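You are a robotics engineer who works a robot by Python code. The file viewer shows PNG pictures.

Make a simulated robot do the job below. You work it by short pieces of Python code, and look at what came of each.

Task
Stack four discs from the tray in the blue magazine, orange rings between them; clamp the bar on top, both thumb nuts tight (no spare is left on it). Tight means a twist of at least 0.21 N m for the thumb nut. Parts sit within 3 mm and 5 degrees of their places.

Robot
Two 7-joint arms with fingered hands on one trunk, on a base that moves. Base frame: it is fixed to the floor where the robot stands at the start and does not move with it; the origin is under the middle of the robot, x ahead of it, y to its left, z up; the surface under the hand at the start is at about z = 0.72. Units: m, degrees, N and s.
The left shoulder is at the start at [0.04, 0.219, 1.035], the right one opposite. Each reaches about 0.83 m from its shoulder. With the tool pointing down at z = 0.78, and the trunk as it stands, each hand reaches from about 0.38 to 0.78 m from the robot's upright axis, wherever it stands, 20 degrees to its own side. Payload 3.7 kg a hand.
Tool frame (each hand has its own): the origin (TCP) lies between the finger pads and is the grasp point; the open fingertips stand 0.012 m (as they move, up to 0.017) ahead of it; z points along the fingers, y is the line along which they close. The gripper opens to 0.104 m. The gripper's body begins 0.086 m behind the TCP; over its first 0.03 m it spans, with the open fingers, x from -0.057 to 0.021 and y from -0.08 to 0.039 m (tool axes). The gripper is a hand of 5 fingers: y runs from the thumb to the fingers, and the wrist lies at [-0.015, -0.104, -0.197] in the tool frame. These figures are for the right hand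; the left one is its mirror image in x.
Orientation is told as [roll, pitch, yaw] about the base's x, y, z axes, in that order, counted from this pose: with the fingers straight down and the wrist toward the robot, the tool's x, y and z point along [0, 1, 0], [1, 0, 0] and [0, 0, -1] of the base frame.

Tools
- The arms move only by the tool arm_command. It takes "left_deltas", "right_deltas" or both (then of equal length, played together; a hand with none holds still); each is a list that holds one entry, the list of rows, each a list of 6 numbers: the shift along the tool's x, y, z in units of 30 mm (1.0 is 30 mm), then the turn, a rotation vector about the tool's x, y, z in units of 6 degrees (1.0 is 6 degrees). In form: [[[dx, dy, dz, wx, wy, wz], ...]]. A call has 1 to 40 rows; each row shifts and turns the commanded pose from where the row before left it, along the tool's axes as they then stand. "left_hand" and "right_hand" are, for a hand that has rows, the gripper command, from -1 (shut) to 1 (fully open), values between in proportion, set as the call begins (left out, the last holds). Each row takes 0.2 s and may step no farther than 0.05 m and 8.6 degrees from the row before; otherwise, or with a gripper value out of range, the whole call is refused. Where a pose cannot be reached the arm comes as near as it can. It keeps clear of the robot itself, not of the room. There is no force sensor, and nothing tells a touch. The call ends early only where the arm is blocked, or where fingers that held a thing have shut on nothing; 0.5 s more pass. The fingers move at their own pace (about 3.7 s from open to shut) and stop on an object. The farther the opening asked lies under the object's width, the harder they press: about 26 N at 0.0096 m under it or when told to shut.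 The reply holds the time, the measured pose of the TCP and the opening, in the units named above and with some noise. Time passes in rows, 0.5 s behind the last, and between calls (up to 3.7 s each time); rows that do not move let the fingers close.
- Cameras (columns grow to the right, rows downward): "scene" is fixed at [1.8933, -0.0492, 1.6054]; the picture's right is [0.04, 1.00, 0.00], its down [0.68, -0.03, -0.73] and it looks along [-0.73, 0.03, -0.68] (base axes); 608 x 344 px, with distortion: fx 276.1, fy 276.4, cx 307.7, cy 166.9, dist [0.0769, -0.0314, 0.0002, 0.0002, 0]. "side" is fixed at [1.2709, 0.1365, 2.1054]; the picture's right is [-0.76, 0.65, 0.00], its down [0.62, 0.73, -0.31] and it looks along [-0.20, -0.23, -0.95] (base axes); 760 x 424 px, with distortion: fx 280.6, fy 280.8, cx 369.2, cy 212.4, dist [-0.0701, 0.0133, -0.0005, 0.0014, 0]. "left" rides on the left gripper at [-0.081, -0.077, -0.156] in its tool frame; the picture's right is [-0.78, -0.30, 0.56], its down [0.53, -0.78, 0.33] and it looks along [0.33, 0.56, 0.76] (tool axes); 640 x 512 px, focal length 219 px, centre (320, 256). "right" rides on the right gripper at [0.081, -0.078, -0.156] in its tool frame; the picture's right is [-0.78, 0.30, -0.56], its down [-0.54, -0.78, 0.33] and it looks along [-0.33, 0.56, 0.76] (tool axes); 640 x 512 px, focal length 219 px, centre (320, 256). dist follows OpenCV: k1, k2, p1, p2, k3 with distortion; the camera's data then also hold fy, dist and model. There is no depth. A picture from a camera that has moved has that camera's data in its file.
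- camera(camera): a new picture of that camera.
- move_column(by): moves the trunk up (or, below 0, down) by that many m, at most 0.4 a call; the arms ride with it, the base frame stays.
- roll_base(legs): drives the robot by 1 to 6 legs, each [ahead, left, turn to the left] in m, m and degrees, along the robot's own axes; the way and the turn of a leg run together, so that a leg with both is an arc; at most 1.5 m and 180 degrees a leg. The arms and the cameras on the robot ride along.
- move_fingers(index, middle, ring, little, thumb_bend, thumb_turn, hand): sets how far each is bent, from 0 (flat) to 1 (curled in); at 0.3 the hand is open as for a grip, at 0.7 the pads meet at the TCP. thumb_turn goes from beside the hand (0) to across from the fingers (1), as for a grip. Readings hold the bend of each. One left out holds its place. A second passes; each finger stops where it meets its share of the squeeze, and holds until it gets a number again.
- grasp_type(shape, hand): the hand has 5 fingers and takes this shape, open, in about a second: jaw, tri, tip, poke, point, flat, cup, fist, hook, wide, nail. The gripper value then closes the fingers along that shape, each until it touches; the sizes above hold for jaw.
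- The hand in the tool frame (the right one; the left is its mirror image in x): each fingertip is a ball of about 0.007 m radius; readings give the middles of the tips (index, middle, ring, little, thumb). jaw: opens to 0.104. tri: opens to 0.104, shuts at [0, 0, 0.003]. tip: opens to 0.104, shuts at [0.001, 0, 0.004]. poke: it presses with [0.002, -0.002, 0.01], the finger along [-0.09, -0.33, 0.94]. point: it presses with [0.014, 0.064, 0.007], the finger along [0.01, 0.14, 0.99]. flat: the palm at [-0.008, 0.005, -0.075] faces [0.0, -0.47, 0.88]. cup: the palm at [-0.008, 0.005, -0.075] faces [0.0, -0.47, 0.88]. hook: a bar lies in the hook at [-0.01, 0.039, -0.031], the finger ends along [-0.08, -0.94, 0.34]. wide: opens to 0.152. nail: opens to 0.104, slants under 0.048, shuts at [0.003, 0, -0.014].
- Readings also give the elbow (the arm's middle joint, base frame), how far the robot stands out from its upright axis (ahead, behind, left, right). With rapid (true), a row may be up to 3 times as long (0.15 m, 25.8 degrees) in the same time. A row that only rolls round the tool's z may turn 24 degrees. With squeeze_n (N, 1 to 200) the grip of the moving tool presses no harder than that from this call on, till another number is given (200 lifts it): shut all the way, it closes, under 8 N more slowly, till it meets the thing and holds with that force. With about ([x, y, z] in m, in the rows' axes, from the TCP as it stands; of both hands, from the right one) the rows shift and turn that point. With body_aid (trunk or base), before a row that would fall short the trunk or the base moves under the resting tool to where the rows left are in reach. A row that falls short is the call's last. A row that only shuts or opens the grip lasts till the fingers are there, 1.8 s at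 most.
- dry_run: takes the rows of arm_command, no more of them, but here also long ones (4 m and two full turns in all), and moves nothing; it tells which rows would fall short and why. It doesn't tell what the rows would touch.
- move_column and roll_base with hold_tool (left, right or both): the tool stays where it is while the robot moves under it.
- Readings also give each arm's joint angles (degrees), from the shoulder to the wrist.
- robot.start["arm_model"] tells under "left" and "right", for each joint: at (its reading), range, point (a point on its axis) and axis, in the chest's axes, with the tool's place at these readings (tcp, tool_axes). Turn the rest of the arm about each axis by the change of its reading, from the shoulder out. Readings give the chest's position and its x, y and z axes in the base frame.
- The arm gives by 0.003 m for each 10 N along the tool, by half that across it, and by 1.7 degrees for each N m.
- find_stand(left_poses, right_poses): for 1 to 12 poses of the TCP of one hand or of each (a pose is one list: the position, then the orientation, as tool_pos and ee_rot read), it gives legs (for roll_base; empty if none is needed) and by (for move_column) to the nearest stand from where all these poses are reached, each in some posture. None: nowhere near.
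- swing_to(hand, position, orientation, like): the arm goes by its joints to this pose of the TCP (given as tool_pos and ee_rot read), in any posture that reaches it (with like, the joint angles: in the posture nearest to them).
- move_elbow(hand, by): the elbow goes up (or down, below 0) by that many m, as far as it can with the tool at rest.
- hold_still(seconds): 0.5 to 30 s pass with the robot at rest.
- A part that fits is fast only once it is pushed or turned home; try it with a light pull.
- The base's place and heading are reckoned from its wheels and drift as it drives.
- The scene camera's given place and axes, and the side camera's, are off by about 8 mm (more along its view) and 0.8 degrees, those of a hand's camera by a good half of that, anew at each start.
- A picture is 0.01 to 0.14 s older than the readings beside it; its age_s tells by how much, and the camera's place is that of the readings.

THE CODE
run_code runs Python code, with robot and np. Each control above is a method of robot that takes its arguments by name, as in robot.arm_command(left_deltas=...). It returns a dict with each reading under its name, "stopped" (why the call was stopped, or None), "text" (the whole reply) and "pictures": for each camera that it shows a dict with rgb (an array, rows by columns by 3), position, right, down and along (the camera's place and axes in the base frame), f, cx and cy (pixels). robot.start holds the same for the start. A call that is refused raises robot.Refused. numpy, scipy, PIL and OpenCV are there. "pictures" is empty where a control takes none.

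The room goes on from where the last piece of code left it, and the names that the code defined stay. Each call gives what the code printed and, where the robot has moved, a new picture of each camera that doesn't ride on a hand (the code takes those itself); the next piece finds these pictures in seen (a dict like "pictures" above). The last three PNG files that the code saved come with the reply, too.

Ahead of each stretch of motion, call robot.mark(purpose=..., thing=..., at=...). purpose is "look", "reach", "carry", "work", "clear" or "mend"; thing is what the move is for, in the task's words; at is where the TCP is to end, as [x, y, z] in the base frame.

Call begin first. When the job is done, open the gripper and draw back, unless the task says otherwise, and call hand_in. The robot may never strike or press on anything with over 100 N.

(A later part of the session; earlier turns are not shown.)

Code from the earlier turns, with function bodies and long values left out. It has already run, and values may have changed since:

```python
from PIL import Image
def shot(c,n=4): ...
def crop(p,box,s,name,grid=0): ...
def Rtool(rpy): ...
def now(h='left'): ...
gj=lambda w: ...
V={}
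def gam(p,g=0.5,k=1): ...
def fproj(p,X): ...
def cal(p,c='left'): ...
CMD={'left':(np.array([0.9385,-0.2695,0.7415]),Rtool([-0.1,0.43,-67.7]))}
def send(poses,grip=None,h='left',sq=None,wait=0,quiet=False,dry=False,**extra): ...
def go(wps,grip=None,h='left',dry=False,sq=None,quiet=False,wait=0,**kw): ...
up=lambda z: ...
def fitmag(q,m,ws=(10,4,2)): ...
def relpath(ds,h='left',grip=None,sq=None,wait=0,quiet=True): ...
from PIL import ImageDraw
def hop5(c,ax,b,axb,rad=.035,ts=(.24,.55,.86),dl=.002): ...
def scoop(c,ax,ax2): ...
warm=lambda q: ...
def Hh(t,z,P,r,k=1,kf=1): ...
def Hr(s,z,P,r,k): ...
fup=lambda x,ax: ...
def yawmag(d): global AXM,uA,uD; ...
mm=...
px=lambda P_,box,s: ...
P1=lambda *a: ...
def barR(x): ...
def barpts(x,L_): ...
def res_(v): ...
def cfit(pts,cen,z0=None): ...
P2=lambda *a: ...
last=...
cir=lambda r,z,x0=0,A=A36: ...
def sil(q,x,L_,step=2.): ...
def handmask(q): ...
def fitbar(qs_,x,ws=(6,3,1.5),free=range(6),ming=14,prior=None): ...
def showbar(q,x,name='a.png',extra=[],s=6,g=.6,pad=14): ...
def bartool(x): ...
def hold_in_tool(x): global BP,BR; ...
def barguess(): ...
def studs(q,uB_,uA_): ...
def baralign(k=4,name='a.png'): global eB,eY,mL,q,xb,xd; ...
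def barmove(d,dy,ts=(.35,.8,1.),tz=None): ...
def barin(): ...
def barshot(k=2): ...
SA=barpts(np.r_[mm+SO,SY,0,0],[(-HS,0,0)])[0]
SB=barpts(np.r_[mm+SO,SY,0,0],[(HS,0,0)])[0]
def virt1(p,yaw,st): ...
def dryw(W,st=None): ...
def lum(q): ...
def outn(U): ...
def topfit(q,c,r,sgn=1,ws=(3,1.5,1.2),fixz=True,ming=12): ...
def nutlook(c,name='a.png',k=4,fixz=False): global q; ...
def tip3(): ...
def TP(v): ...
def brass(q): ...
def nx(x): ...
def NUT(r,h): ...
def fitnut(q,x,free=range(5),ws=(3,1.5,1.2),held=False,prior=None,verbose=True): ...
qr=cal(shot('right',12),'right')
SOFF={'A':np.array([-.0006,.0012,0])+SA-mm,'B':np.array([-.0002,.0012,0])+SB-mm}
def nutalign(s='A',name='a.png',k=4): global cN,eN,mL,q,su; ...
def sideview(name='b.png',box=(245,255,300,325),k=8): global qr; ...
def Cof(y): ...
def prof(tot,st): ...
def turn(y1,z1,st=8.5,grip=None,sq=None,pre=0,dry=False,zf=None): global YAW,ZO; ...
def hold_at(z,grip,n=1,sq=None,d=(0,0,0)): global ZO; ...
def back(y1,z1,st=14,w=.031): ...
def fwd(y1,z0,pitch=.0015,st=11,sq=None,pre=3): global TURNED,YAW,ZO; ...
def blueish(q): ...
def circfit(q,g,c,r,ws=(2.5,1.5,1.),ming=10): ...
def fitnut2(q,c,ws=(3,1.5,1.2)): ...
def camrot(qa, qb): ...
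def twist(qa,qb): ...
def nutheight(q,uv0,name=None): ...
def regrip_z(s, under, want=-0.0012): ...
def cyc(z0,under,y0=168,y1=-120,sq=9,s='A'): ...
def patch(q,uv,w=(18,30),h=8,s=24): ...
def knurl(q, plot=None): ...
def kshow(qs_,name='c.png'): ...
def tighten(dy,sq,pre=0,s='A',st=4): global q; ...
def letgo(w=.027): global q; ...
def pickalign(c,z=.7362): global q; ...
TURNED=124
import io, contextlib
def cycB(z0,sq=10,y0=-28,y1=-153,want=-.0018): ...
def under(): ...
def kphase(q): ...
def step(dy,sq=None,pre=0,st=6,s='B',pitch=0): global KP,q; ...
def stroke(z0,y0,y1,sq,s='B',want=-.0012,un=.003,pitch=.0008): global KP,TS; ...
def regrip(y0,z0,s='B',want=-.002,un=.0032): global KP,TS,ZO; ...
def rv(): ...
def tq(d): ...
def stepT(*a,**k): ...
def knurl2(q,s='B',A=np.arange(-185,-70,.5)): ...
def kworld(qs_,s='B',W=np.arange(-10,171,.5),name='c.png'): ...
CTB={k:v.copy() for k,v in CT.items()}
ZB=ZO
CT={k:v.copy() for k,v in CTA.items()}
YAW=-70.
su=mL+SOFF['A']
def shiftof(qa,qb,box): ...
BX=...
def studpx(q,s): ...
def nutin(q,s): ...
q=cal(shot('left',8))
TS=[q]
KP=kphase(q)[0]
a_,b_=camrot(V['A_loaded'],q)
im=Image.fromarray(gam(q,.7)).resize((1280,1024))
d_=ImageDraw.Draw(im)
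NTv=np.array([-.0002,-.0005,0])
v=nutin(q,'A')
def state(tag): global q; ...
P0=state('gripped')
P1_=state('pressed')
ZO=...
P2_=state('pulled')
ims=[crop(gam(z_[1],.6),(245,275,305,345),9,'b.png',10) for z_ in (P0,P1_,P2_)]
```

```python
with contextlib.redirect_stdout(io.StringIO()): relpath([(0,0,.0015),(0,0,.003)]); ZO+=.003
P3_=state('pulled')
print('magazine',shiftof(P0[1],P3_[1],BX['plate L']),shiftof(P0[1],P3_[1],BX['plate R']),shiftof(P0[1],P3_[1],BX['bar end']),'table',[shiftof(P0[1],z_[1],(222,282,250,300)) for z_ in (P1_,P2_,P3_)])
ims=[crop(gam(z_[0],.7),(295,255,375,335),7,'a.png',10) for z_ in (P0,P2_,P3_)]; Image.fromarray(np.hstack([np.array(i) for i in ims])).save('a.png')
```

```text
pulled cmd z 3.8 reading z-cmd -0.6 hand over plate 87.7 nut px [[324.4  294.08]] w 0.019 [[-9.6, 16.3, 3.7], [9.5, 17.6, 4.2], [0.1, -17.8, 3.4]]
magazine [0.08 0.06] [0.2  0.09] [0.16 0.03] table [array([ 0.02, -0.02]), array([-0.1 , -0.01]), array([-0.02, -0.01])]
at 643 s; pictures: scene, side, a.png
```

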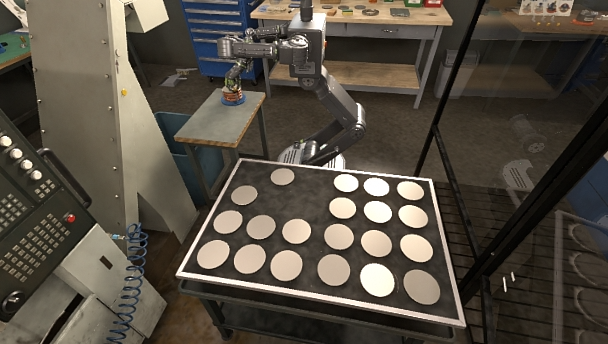

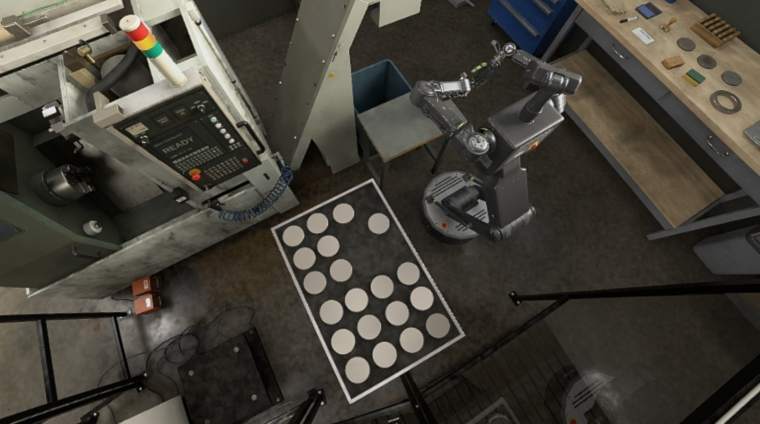

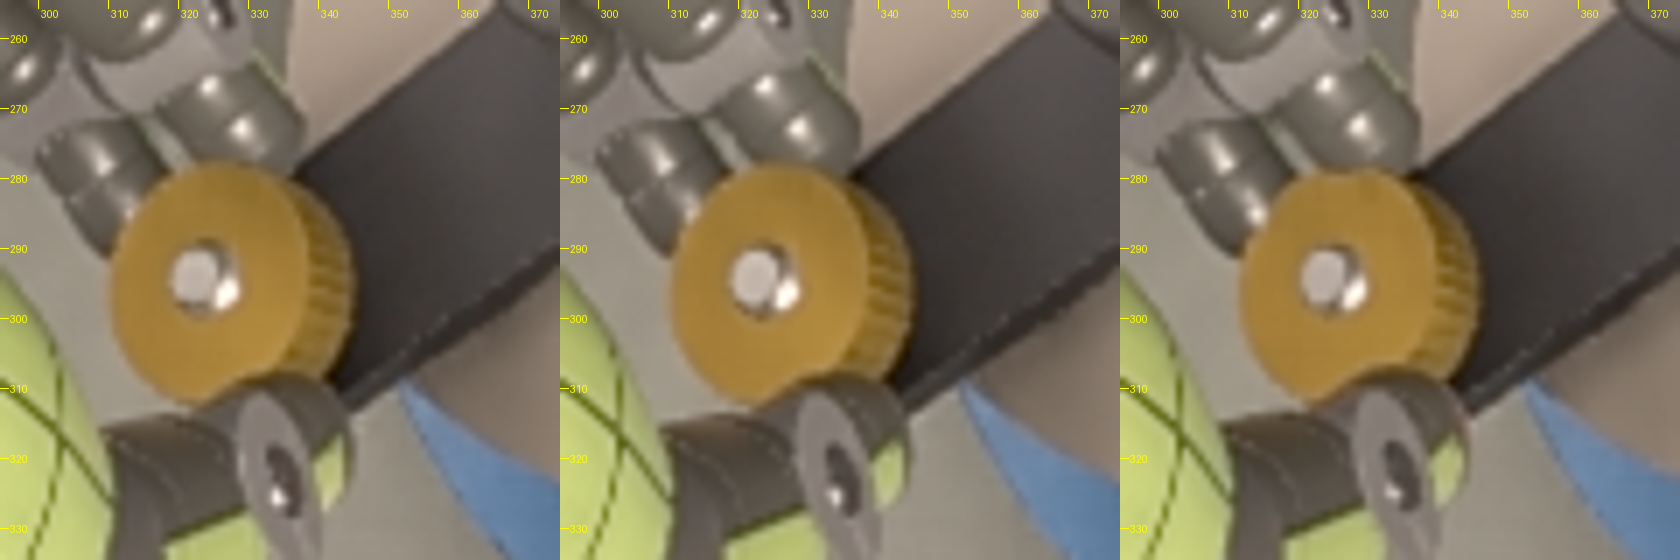

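```python
GRIP=gj(.0135)
def fwd(y1,z0,pitch=.0015,st=11,sq=None,pre=3):
    global YAW,ZO,TURNED
    R_=Rtool([0,0,YAW]); ps=[(Cof(YAW)+up(z0)-R_@NTv,R_)]*pre
    for t in prof(y1-YAW,st):
        y=YAW+(y1-YAW)*t; R_=Rtool([0,0,y]); z=z0+(y-YAW)/360*pitch; ps.append((Cof(y)+up(z)-R_@NTv,R_))
    TURNED+=YAW-y1; YAW,ZO=y1,z; r=send(ps,grip=GRIP,sq=sq,quiet=True); return r
NTv=np.array([-.0008,-.0008,0])
regrip(5,-.0035,s='A',want=-.002); RV0=rv(); print(fproj(q,studpx(q,'A')))
stepT(67,sq=18,pre=4,st=8,s='A'); print(fproj(q,studpx(q,'A')))
kworld([P0[0],P3_[0],q],'A',W=np.arange(60,241,.5))
```

```text
open: nut in tool [-1.5 -1.3 -3. ] phase -0.9 amp 1.9 twist -0.41
[[323.8588 293.5891]]
t 649.8 yaw -62 hand turned 67.0  nut turned 9.6 (mod 11.25) amp 0.1 twist -0.40 nut in tool [-4.4 -2.5 -1.5] w 0.0186 [[-9.0, 16.7], [9.3, 13.9], [8.3, -15.2]]
      give [0.03 0.23 0.02] -> about -0.08 N m
[[326.9356 292.3283]]
[135.5 147.  162.  174.  184.  194.5 205.5]
[136.5 149.  163.5 175.  186.  197.  207.5]
[111.5 123.5 134.5 151.  162.5 174.  185.  197.  208.5]
at 650 s; pictures: scene, side, a.png, c.png
```

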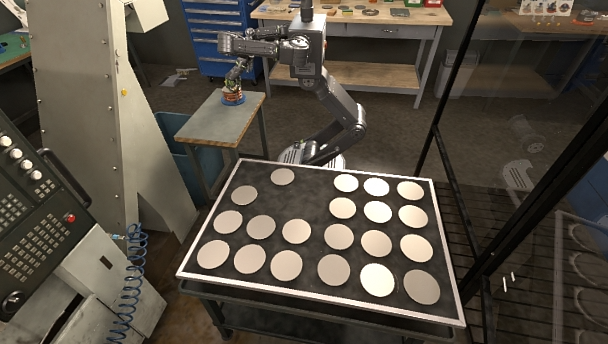

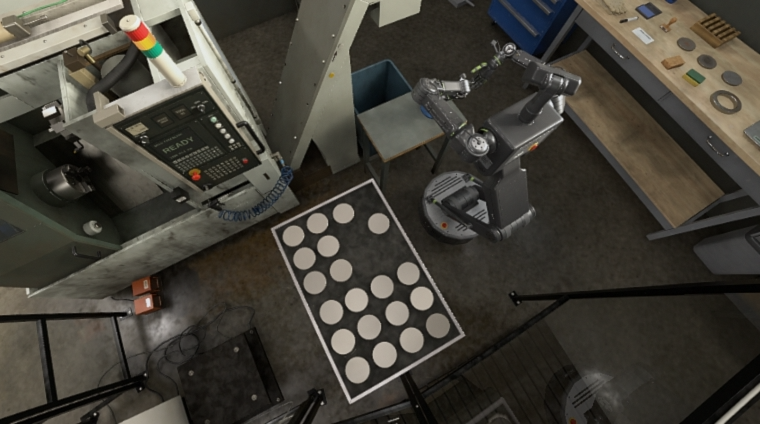

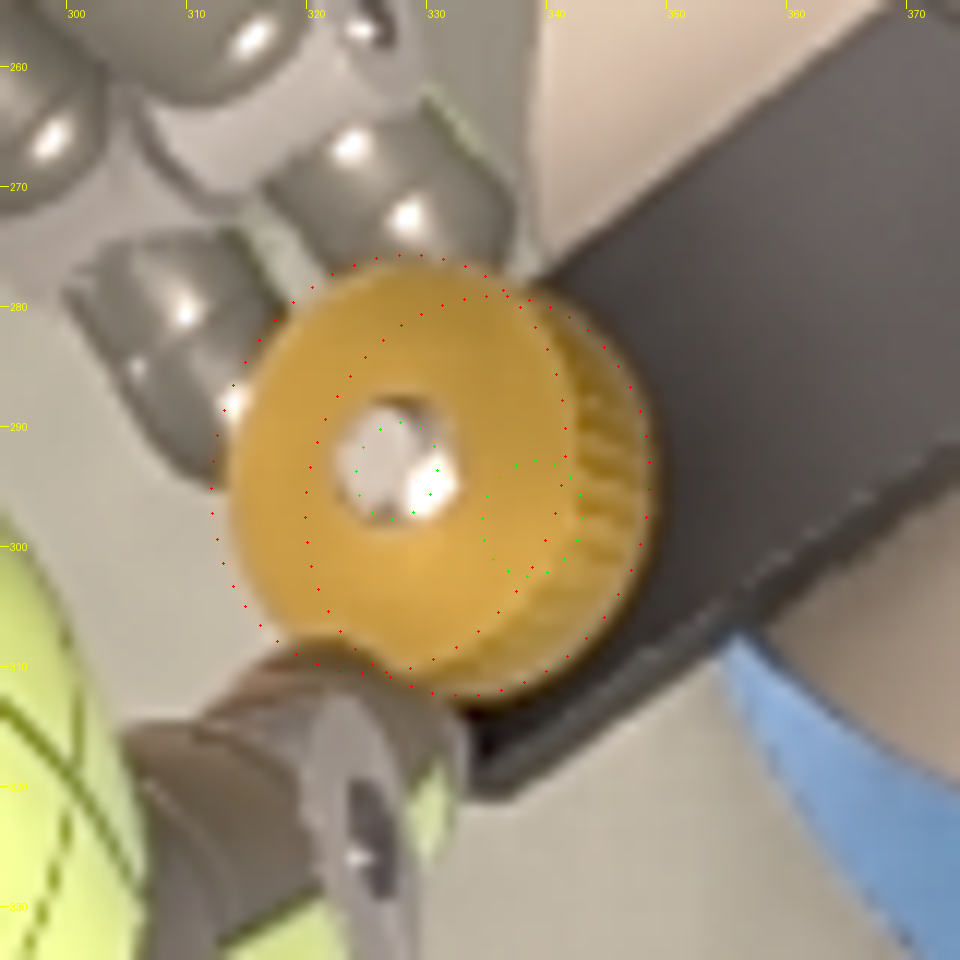

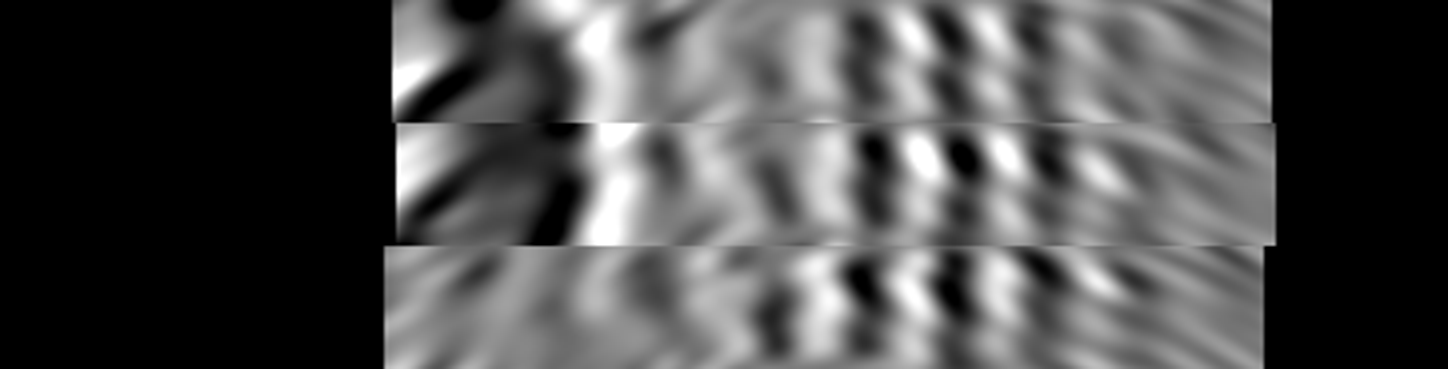

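```python
GRIP=gj(.0122); TS=[q]
stepT(8,sq=26,pre=1,st=8,s='A'); print(fproj(q,studpx(q,'A')))
stepT(8,s='A'); print(fproj(q,studpx(q,'A')))
stepT(30,st=8,s='A'); print(fproj(q,studpx(q,'A')))
kworld(TS+[V['A_free']],'A',W=np.arange(60,241,.5))
```

```text
t 651.1 yaw -70 hand turned 8.0  nut turned 9.3 (mod 11.25) amp 0.2 twist -0.40 nut in tool [-5.9 -2.2 -1.8] w 0.0189 [[-7.7, 16.7], [10.2, 11.6], [5.8, -16.0]]
      give [0.26 0.22 0.01] -> about -0.06 N m
[[328.1866 291.4263]]
t 652.2 yaw -78 hand turned 8.0  nut turned 5.9 (mod 11.25) amp 0.1 twist -0.45 nut in tool [-6.9 -1.9 -1.2] w 0.0185 [[-7.9, 18.5], [9.2, 9.6], [0.6, -16.8]]
      give [ 0.31  0.45 -0.03] -> about -0.10 N m
[[329.3613 290.6883]]
t 653.9 yaw -108 hand turned 29.7  nut turned 3.8 (mod 11.25) amp 0.2 twist -0.72 nut in tool [-7.6 -0.2 -1.2] w 0.0192 [[-6.6, 19.2], [9.1, 10.8], [-3.7, -17.5]]
      give [ 0.51  0.45 -0.31] -> about 0.06 N m
[[329.6905 289.0355]]
[111.5 123.5 134.5 151.  162.5 174.  185.  197.  208.5]
[101.5 114.  126.5 137.5 153.  164.5 175.5 186.5 197.5]
[104.  117.  127.  139.  153.5 165.5 177.  188.5]
[ 72.5  85.   97.  107.5 118.  130.  141.5 157.  169.5]
[ 69.   84.5  96.  107.  117.5 129.5 142.  155.  167.5]
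at 654 s; pictures: scene, side, a.png, c.png
```

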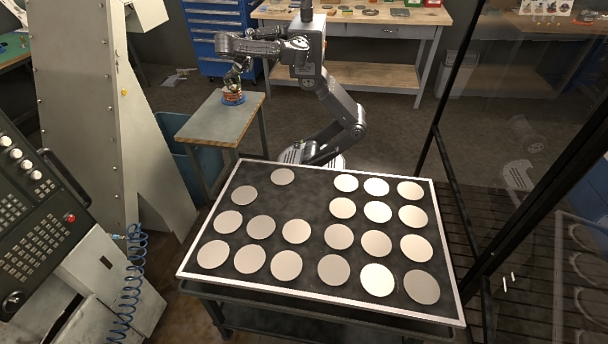

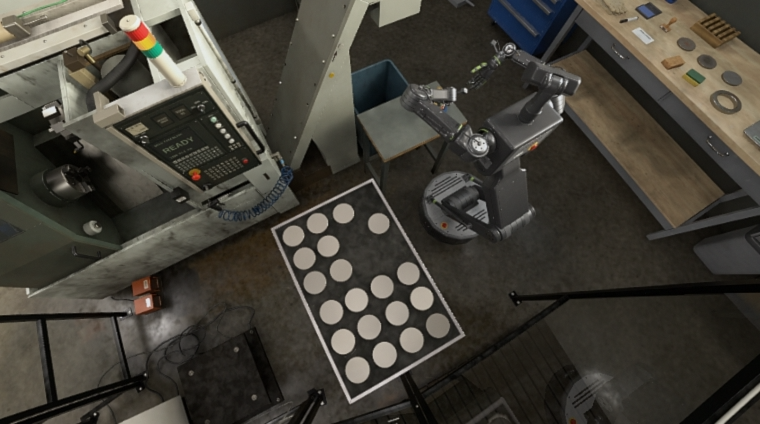

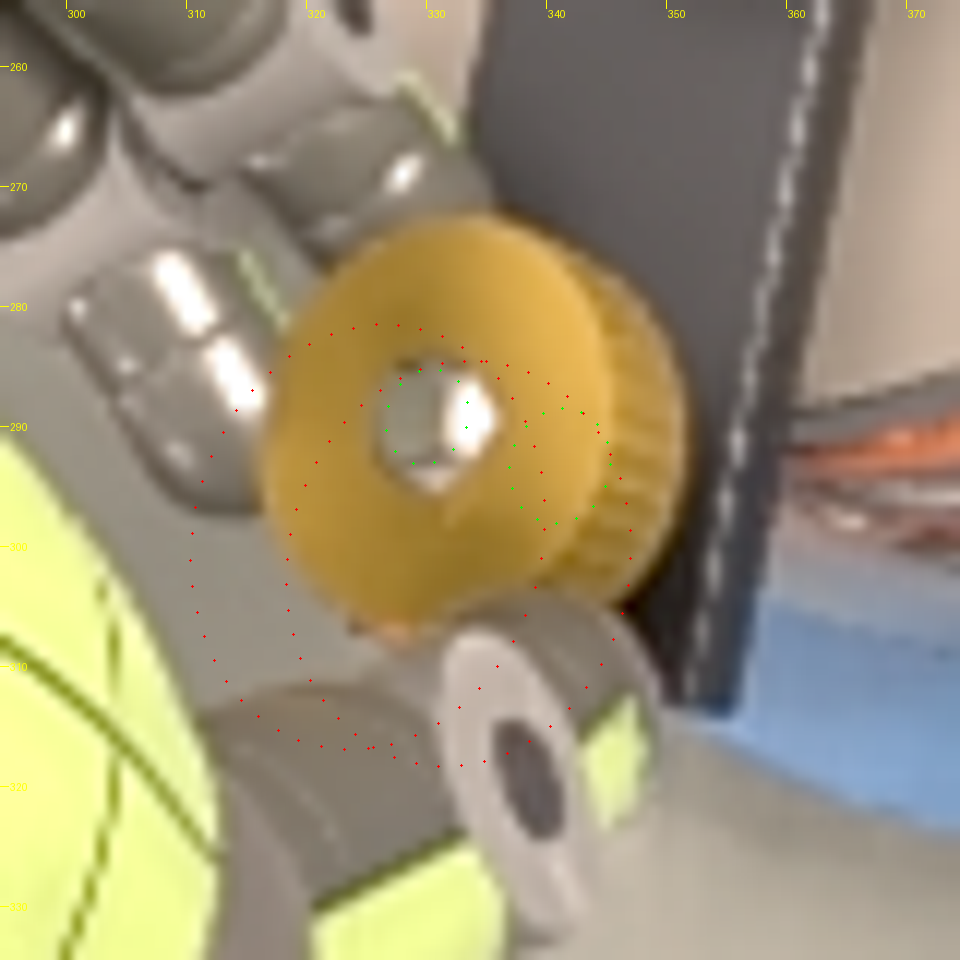

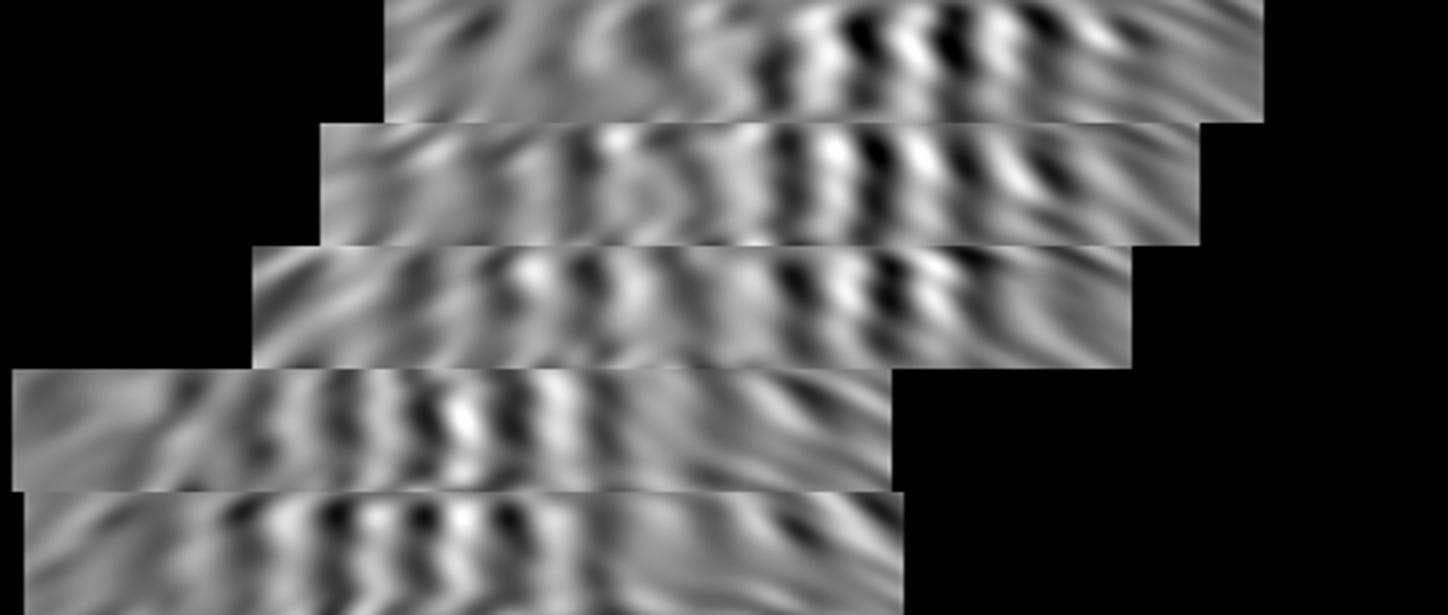

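```python
V['A_loaded2']=q
letgo(.031); V['A_free2']=q; print(fproj(q,studpx(q,'A')))
def regrip(y0,z0,s='B',want=-.002,un=.0032,pre=3):
    global KP,TS,ZO
    with contextlib.redirect_stdout(io.StringIO()):
        turn(y0,z0,st=15,grip=gj(.031),pre=pre,zf=lambda t:min(1,12*t)); nutalign(s,name='a.png',k=8); p_,R_=now('left'); v0=R_.T@(su-up(un)-p_)
    KP,am=kphase(q); TS=[q]; ZO=z0+np.clip(want-v0[2],-.003,.003)*.7
    print('open: nut in tool',(v0*1e3).round(1),'px',fproj(q,studpx(q,s)).round(1),rv().round(2))
NTv=np.array([.0004,-.0008,0])
regrip(-15,ZO,s='A',want=-.0022,pre=0); RV0=rv()
stepT(93,sq=26,pre=4,st=14,s='A'); print(fproj(q,studpx(q,'A'))); V['A_loaded3']=q
kworld([V['A_free'],V['A_free2'],q],'A',W=np.arange(60,241,.5))
```

```text
!! left joints allow a turn about the tool's z of [50.0, -300.0]
  rows 1 err mm [2.1 1.  3.3] deg(tool) [ 0.09  0.21 -0.2 ] w 0.0304
   spring back by readings (tool axes): deg [-0.15 -0.43  0.52] mm [-5.1 -0.2 -1.1]
   camera turned (tool axes, deg; +z clockwise) [-0.12 -0.64  0.64] 74 0.18
   ridges 20.0 amp 0.2 ridge at 4.9 deg (period 11.2)
   ridges 28.5 amp 2.8 ridge at 2.0 deg (period 11.2)
[[-0.0075, 0.0248, 0.0043], [0.0089, 0.0183, 0.0025], [-0.0039, -0.023, 0.0026]]
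[[323.8856 292.32  ]]
open: nut in tool [-0.6 -2.3 -1.6] px [[323.4 295.3]] [-0.07  0.18 -0.5 ]
t 660.4 yaw -108 hand turned 93.8  nut turned 8.0 (mod 11.25) amp 1.0 twist 0.33 nut in tool [ 6.  -1.1 -1.6] w 0.0153 [[-8.3, 9.9], [9.1, 18.2], [-10.8, -4.8]]
      give [-0.34 -0.13  0.83] -> about -0.46 N m
[[322.2128 304.7548]]
[ 69.   84.5  96.  107.  117.5 129.5 142.  155.  167.5]
[ 85.   96.5 107.  117.5 130.  142.5 156.  168.5]
[ 72.5  93.  114.5 127.  166.5]
at 660 s; pictures: scene, side, a.png, c.png
```

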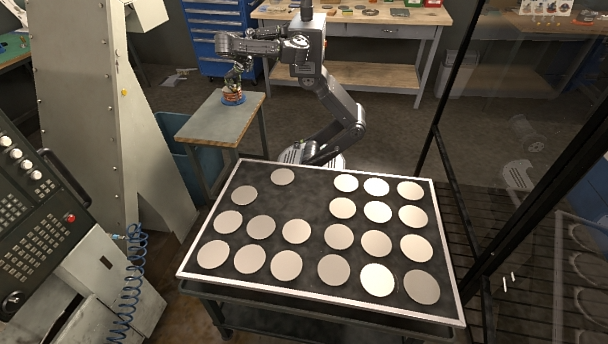

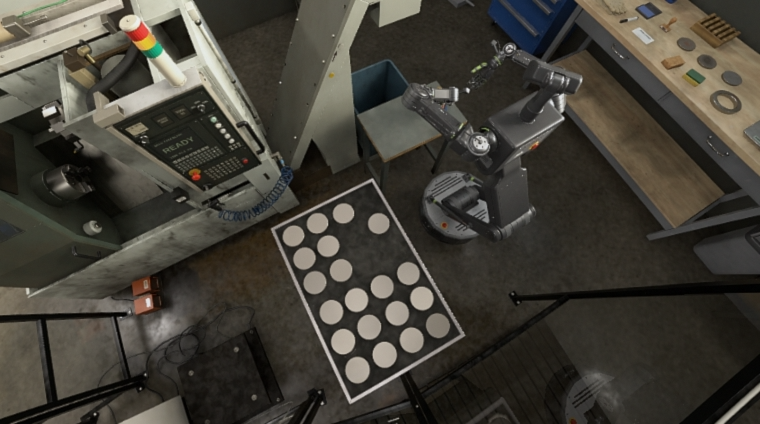

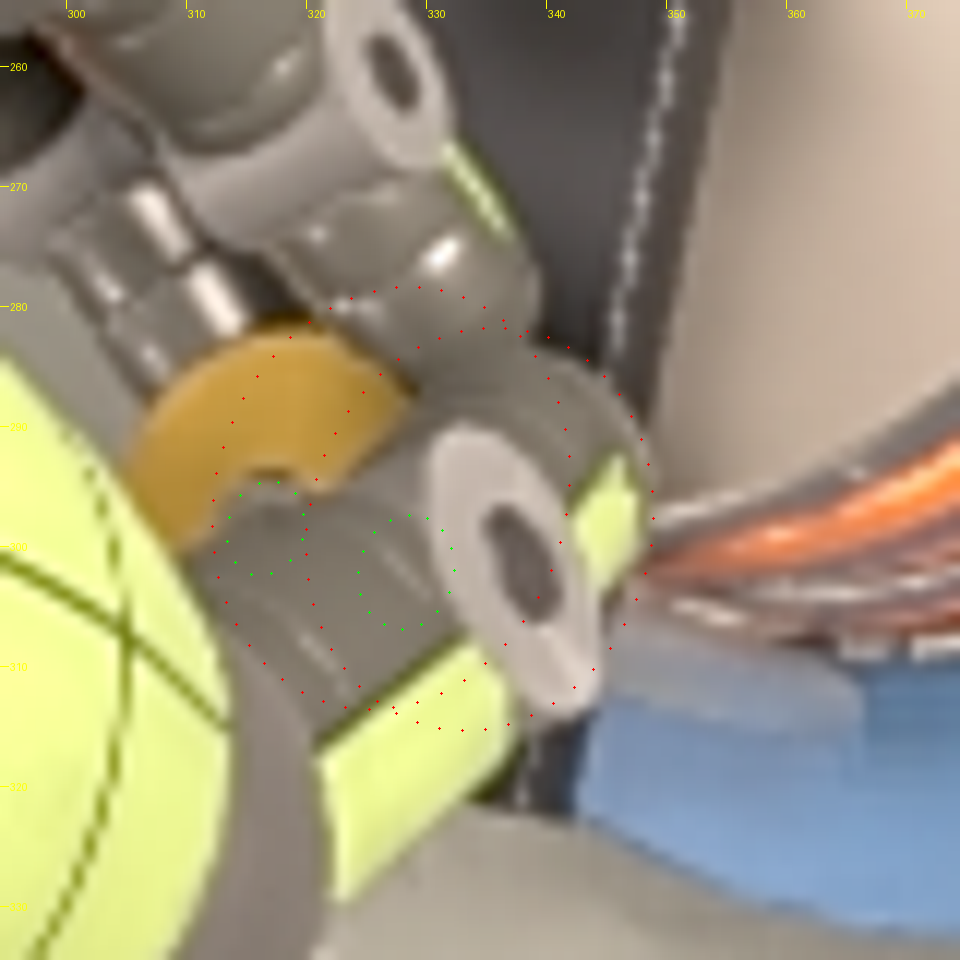

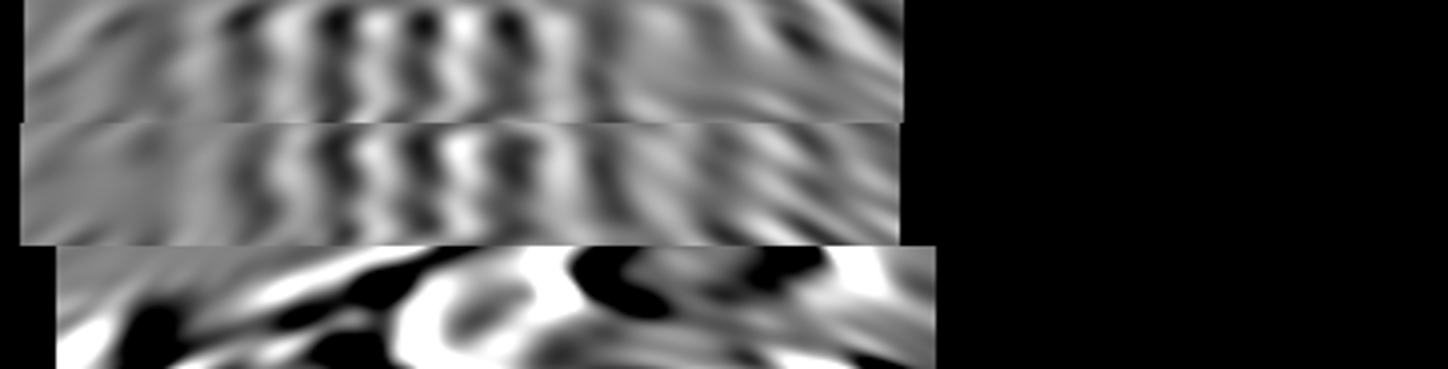

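```python
robot.mark(purpose="clear",thing="thumb nut",at=(CMD['left'][0]+up(.04)).tolist())
letgo(.033); V['A_free3']=q; print(fproj(q,studpx(q,'A')))
kworld([V['A_free'],V['A_free2'],q],'A',W=np.arange(60,241,.5)); sideview(box=(235,245,300,320))
print({n:shiftof(V['A_hoverR'],qr,b).tolist() for n,b in BX.items()})
```

```text
!! left joints allow a turn about the tool's z of [50.0, -300.0]
  rows 1 err mm [-0.6  0.6  3.3] deg(tool) [-0.22  0.19 -0.31] w 0.0325
   spring back by readings (tool axes): deg [ 0.19  0.15 -0.64] mm [ 4.  -0.9  0.4]
   camera turned (tool axes, deg; +z clockwise) [ 0.12  0.39 -0.65] 50 0.15
   ridges 20.5 amp 1.0 ridge at -5.5 deg (period 11.2)
   ridges 28.0 amp 2.3 ridge at 0.7 deg (period 11.2)
[[-0.0092, 0.0243, 0.0035], [0.0087, 0.0244, 0.0039], [-0.0007, -0.0239, 0.0031]]
[[321.4526 293.9497]]
[ 69.   84.5  96.  107.  117.5 129.5 142.  155.  167.5]
[ 85.   96.5 107.  117.5 130.  142.5 156.  168.5]
[ 71.   84.5  96.  107.  117.  129.  142.5 156.5 167. ]
{'plate L': [-0.02, -0.21], 'plate R': [0.05, -0.08], 'stud low': [-0.12, -0.15], 'bar end': [-0.06, -0.19], 'knob': [0.35, -0.18], 'bar far': [0.72, 0.17], 'tablecorner': [0.04, -0.06]}
at 662 s; pictures: scene, side, a.png, c.png, b.png
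```

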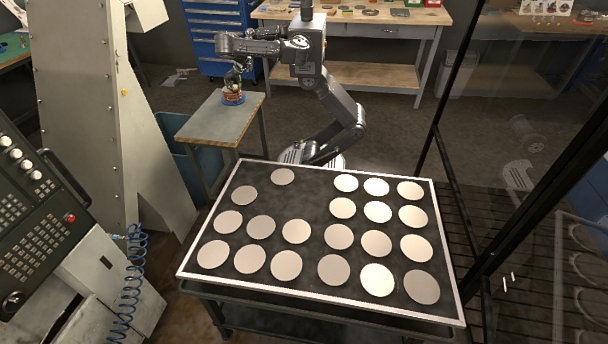

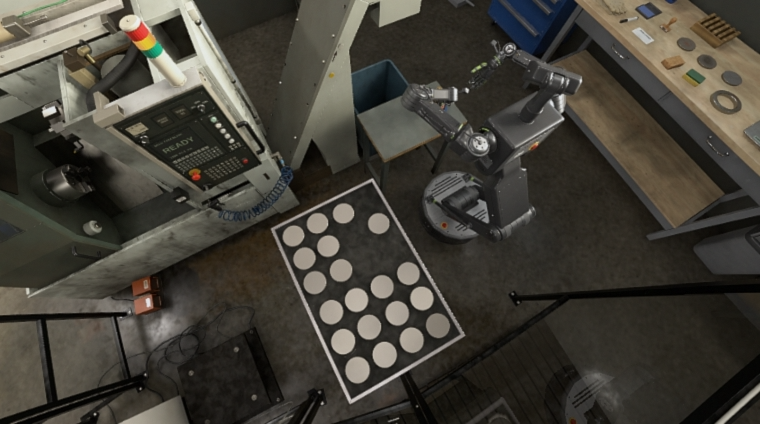

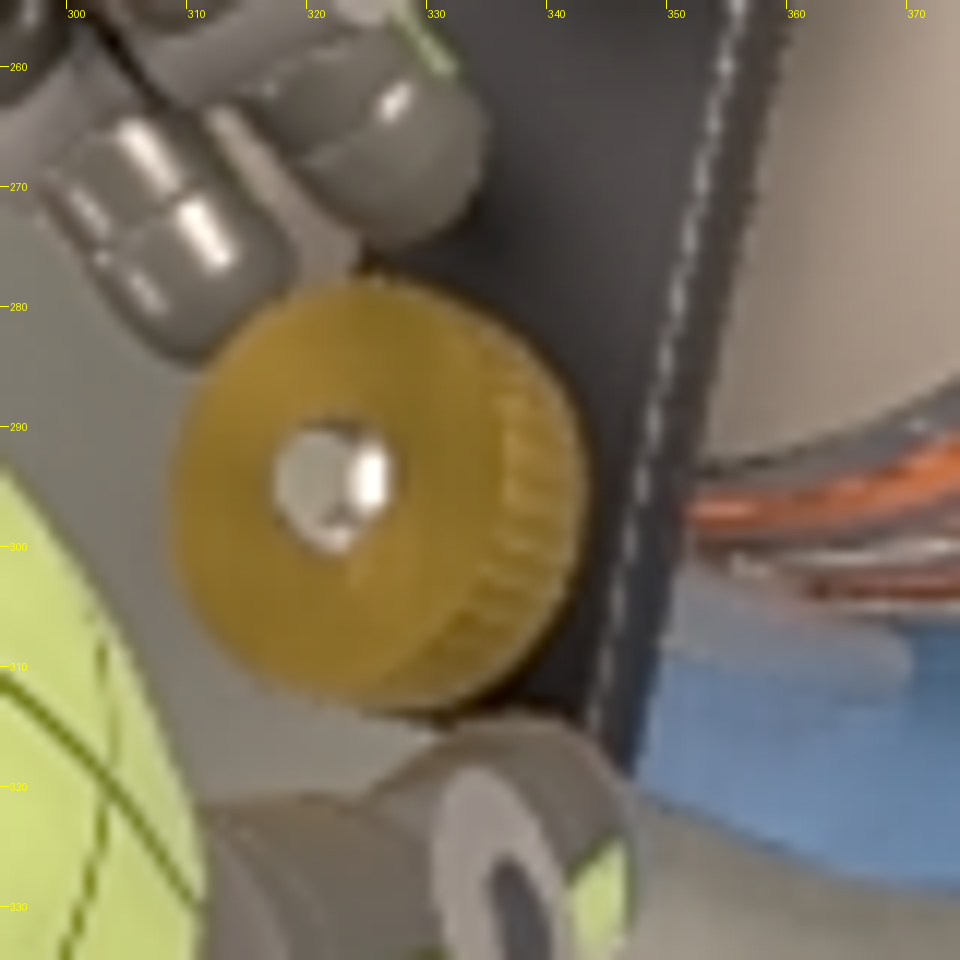

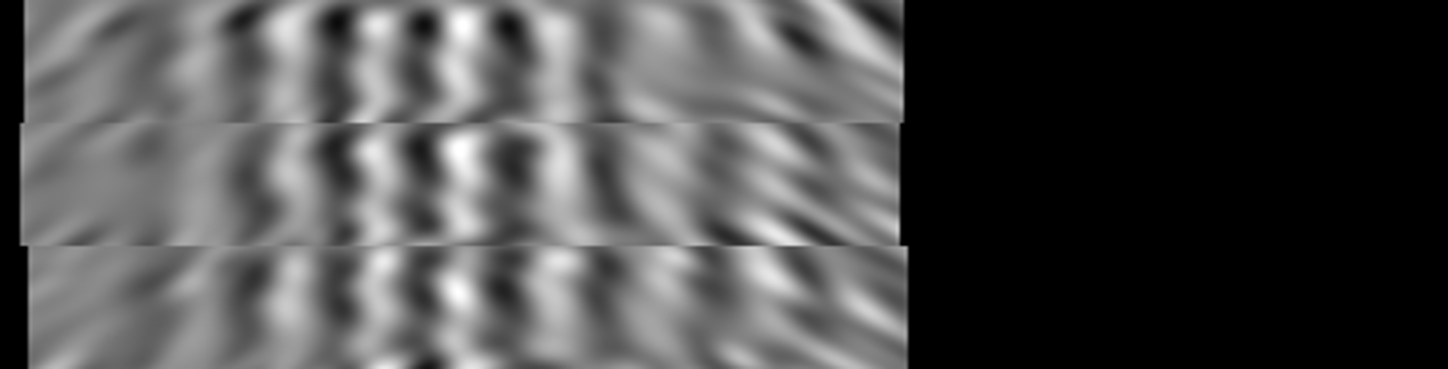

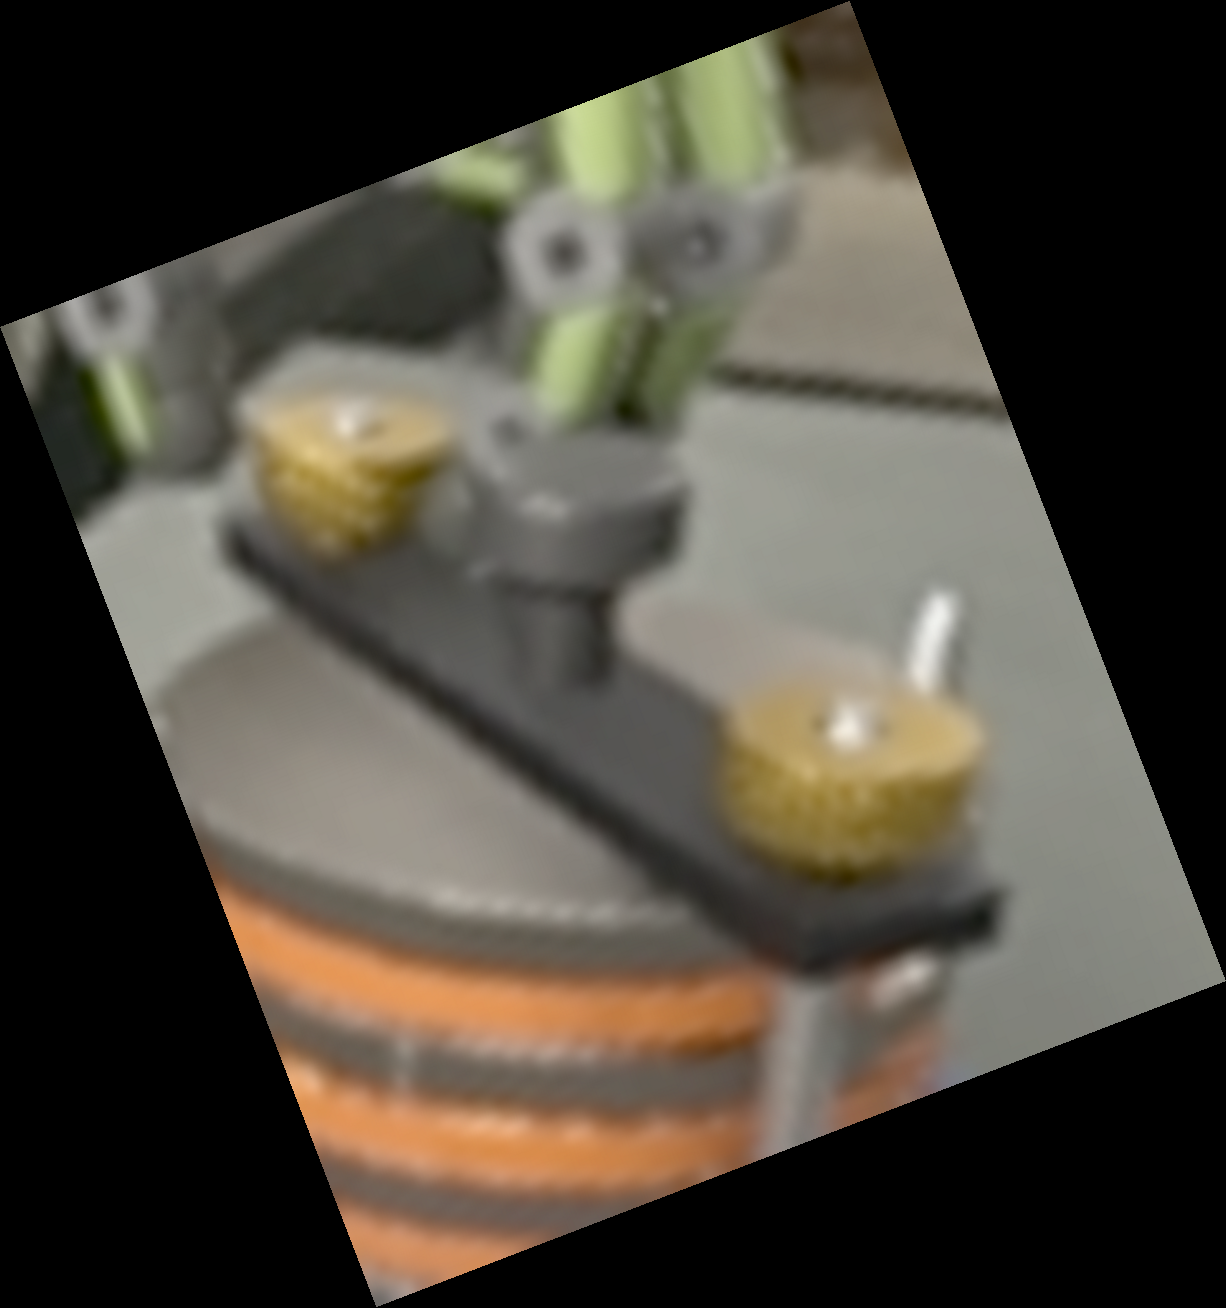

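```python
CTA={k:v.copy() for k,v in CT.items()}; ZA=ZO
CT={k:v.copy() for k,v in CTB.items()}; NTv=np.array([-.0015,-.001,0]); YAW=-98.; ZO=ZB+.02; t=Cof(YAW)-Rtool([0,0,YAW])@NTv
robot.mark(purpose="reach",thing="thumb nut",at=(t+up(ZB)).tolist())
go([np.r_[CMD['left'][0][:2],.868,-108],np.r_[t[:2],.868,YAW],np.r_[t+up(ZO),YAW]],rad=.018,grip=gj(.036),quiet=True)
q=cal(shot('left',6)); mL=fitmag(q,mm,ws=(6,3,2)); su=mL+SOFF['B']; p_,R_=now('left'); v=R_.T@(su-up(.0032)-p_); print((v*1e3).round(1))
assert abs(v[0]+.002)<.004 and abs(v[1]+.001)<.004
e=R_@[v[0]+.0025,v[1]+.0012,0]*.7
for k in CT: CT[k]=CT[k]+e*[1,1,0]
ZO-=v[2]+.002; R_=CMD['left'][1]; d=Cof(YAW)+up(ZO)-R_@NTv-CMD['left'][0]
relpath([d*[a,a,b] for a,b in((.6,.3),(1,.65),(1,.9),(1,1))])
nutalign('B',k=8); V['B_pre']=q; TS=[q]; KP=kphase(q)[0]; RV0=rv(); p_,R_=now('left'); print((R_.T@(su-up(.0032)-p_)*1e3).round(1),fproj(q,studpx(q,'B')),RV0)
kworld([V['B_open126'],V['B_after'],q],'B',W=np.arange(20,201,.5))
```

```text
!! left joints allow a turn about the tool's z of [50.0, -70.0]
  rows 7 err mm [-0.4  1.9  1. ] deg(tool) [ 0.12  0.17 -0.07] w 0.0348
   mag [ 0.2755 -0.4653  0.7347] 61 0.11
[-0.5  0.7 16.9]
  !! left joints allow a turn about the tool's z of [50.0, -70.0]
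  rows 4 err mm [0.3 1.7 2.6] deg(tool) [ 0.24  0.15 -0.03] w 0.0348
   mag [ 0.2759 -0.4649  0.7355] 61 0.15
   nut top in tool [ 0.4  1.1 -2. ] (25, np.float64(0.2)) px [[323.2 293.3]]  nut top - stud top [ 2.4 -2.6 -2.4]
[-2.3 -1.1 -1.2] [[324.524  293.2191]] [ 0.2399  0.1539 -0.0282]
[ 62.   73.   84.   94.5 105.5 116.5 128.  141.5]
[ 30.5  42.5  54.5  65.   75.5  86.   97.  107.5 118.5]
[ 93.5 104.5 115.5 126.  138.5 152.5 164.  177. ]
at 665 s; pictures: scene, side, a.png, c.png
```

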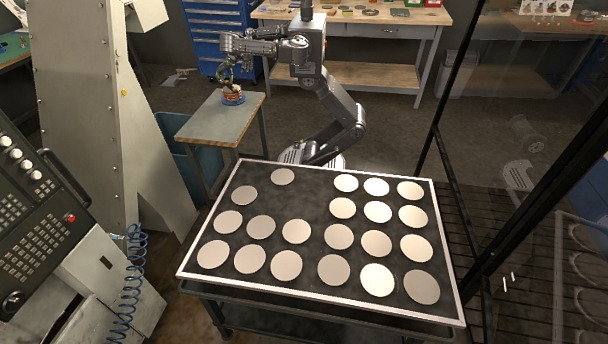

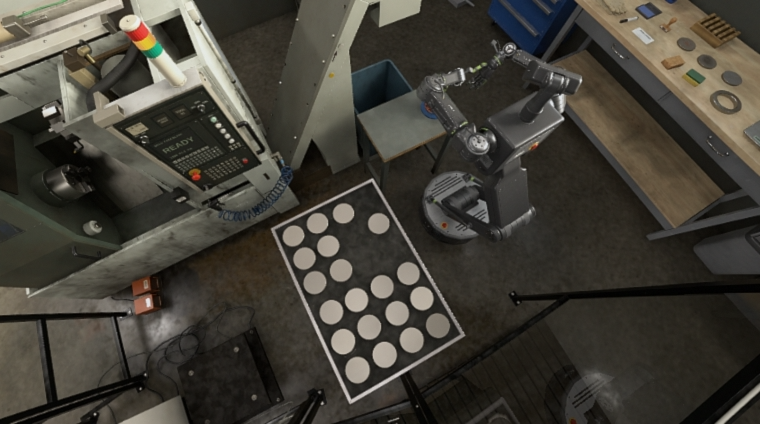

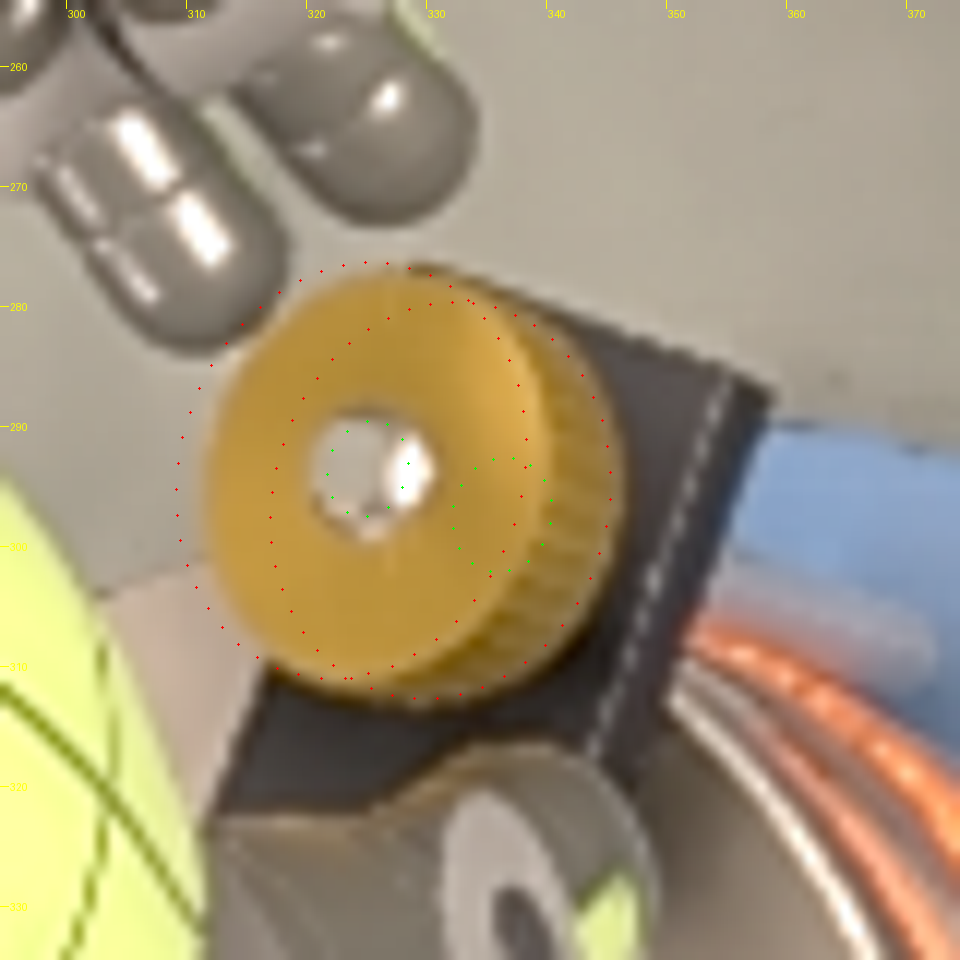

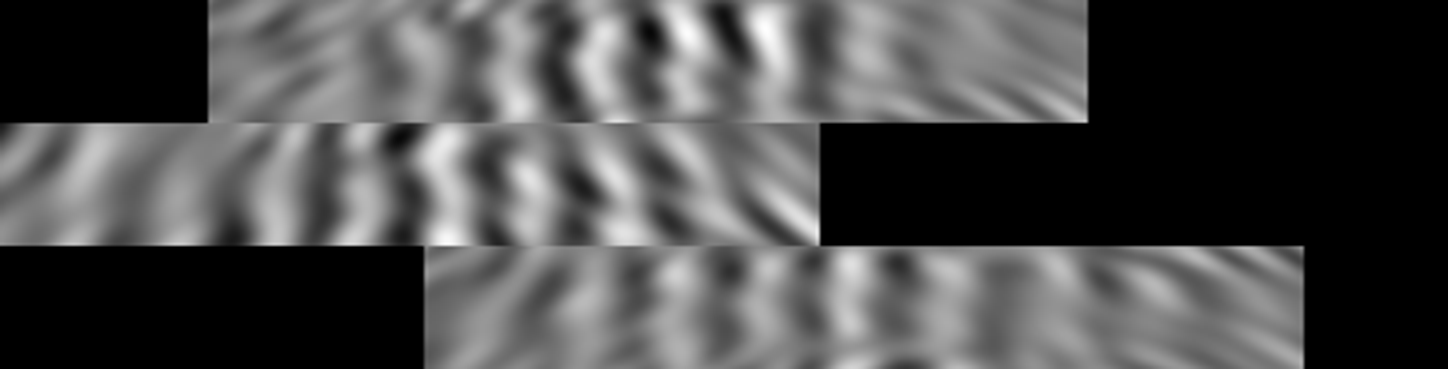

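```python
GRIP=-1; ZO-=.001
robot.mark(purpose="work",thing="thumb nut",at=(SB-up(.006)).tolist())
stepT(14,sq=26,pre=4,st=7); print(fproj(q,su))
for i in range(4):
    stepT(8); print(fproj(q,su)); p_,R_=now('left'); v=R_.T@(su-p_); th=last['left_fingertips'][4][0]
    if abs(v[0]+.002)>.004 or th>.005 or th<-.0075: break
kworld(TS,'B',W=np.arange(20,201,.5))
```

```text
t 667.3 yaw -112.0 hand turned 13.5  nut turned -0.5 (mod 11.25) amp 1.7 twist -0.53 nut in tool [-4.8 -0.8 -3. ] w 0.0163 [[-9.7, 16.7], [9.1, 13.1], [-1.6, -17.6]]
      give [ 0.09  0.21 -0.51] -> about 0.24 N m
[[326.2481 291.164 ]]
t 668.3 yaw -120.0 hand turned 7.7  nut turned -0.4 (mod 11.25) amp 2.3 twist -0.84 nut in tool [-4.4 -0.6 -3.3] w 0.016 [[-11.3, 16.3], [9.7, 11.2], [-2.0, -17.8]]
      give [ 0.09 -0.1  -0.82] -> about 0.52 N m
[[325.5635 291.1222]]
t 669.2 yaw -128.0 hand turned 7.9  nut turned 0.0 (mod 11.25) amp 2.4 twist -0.96 nut in tool [-5.3 -0.7 -3. ] w 0.016 [[-11.3, 16.3], [10.0, 10.7], [-4.6, -18.4]]
      give [ 0.08  0.24 -0.93] -> about 0.48 N m
[[326.6744 290.7775]]
t 670.3 yaw -136.0 hand turned 8.0  nut turned 0.3 (mod 11.25) amp 2.4 twist -0.96 nut in tool [-3.3 -0.5 -2.5] w 0.016 [[-9.6, 16.1], [10.3, 12.3], [-2.6, -18.2]]
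      give [-0.35 -0.17 -0.93] -> about 0.58 N m
[[324.9737 291.8459]]
t 671.3 yaw -144.0 hand turned 8.7  nut turned 9.2 (mod 11.25) amp 0.6 twist -0.26 nut in tool [-4.7 -5.8 -1.9] w 0.0071 [[-8.2, 12.0], [10.6, 10.0], [10.7, 5.6]]
      give [-0.62 -0.11 -0.23] -> about 0.14 N m
[[329.0636 297.1306]]
[ 93.5 104.5 115.5 126.  138.5 152.5 164.  177. ]
[ 79.   94.5 105.5 116.5 128.  142.  155. ]
[ 54.   71.   85.   96.  106.  116.5 128.  141. ]
[ 47.5  65.5  84.   95.5 105.5 116.5 128.5]
[ 44.5  63.5  74.5  84.   94.5 105.5 116.5 128.  140. ]
[ 40.5  53.   64.   74.5  85.   95.5 106.5 118.  129.5]
at 671 s; pictures: scene, side, a.png, c.png
```

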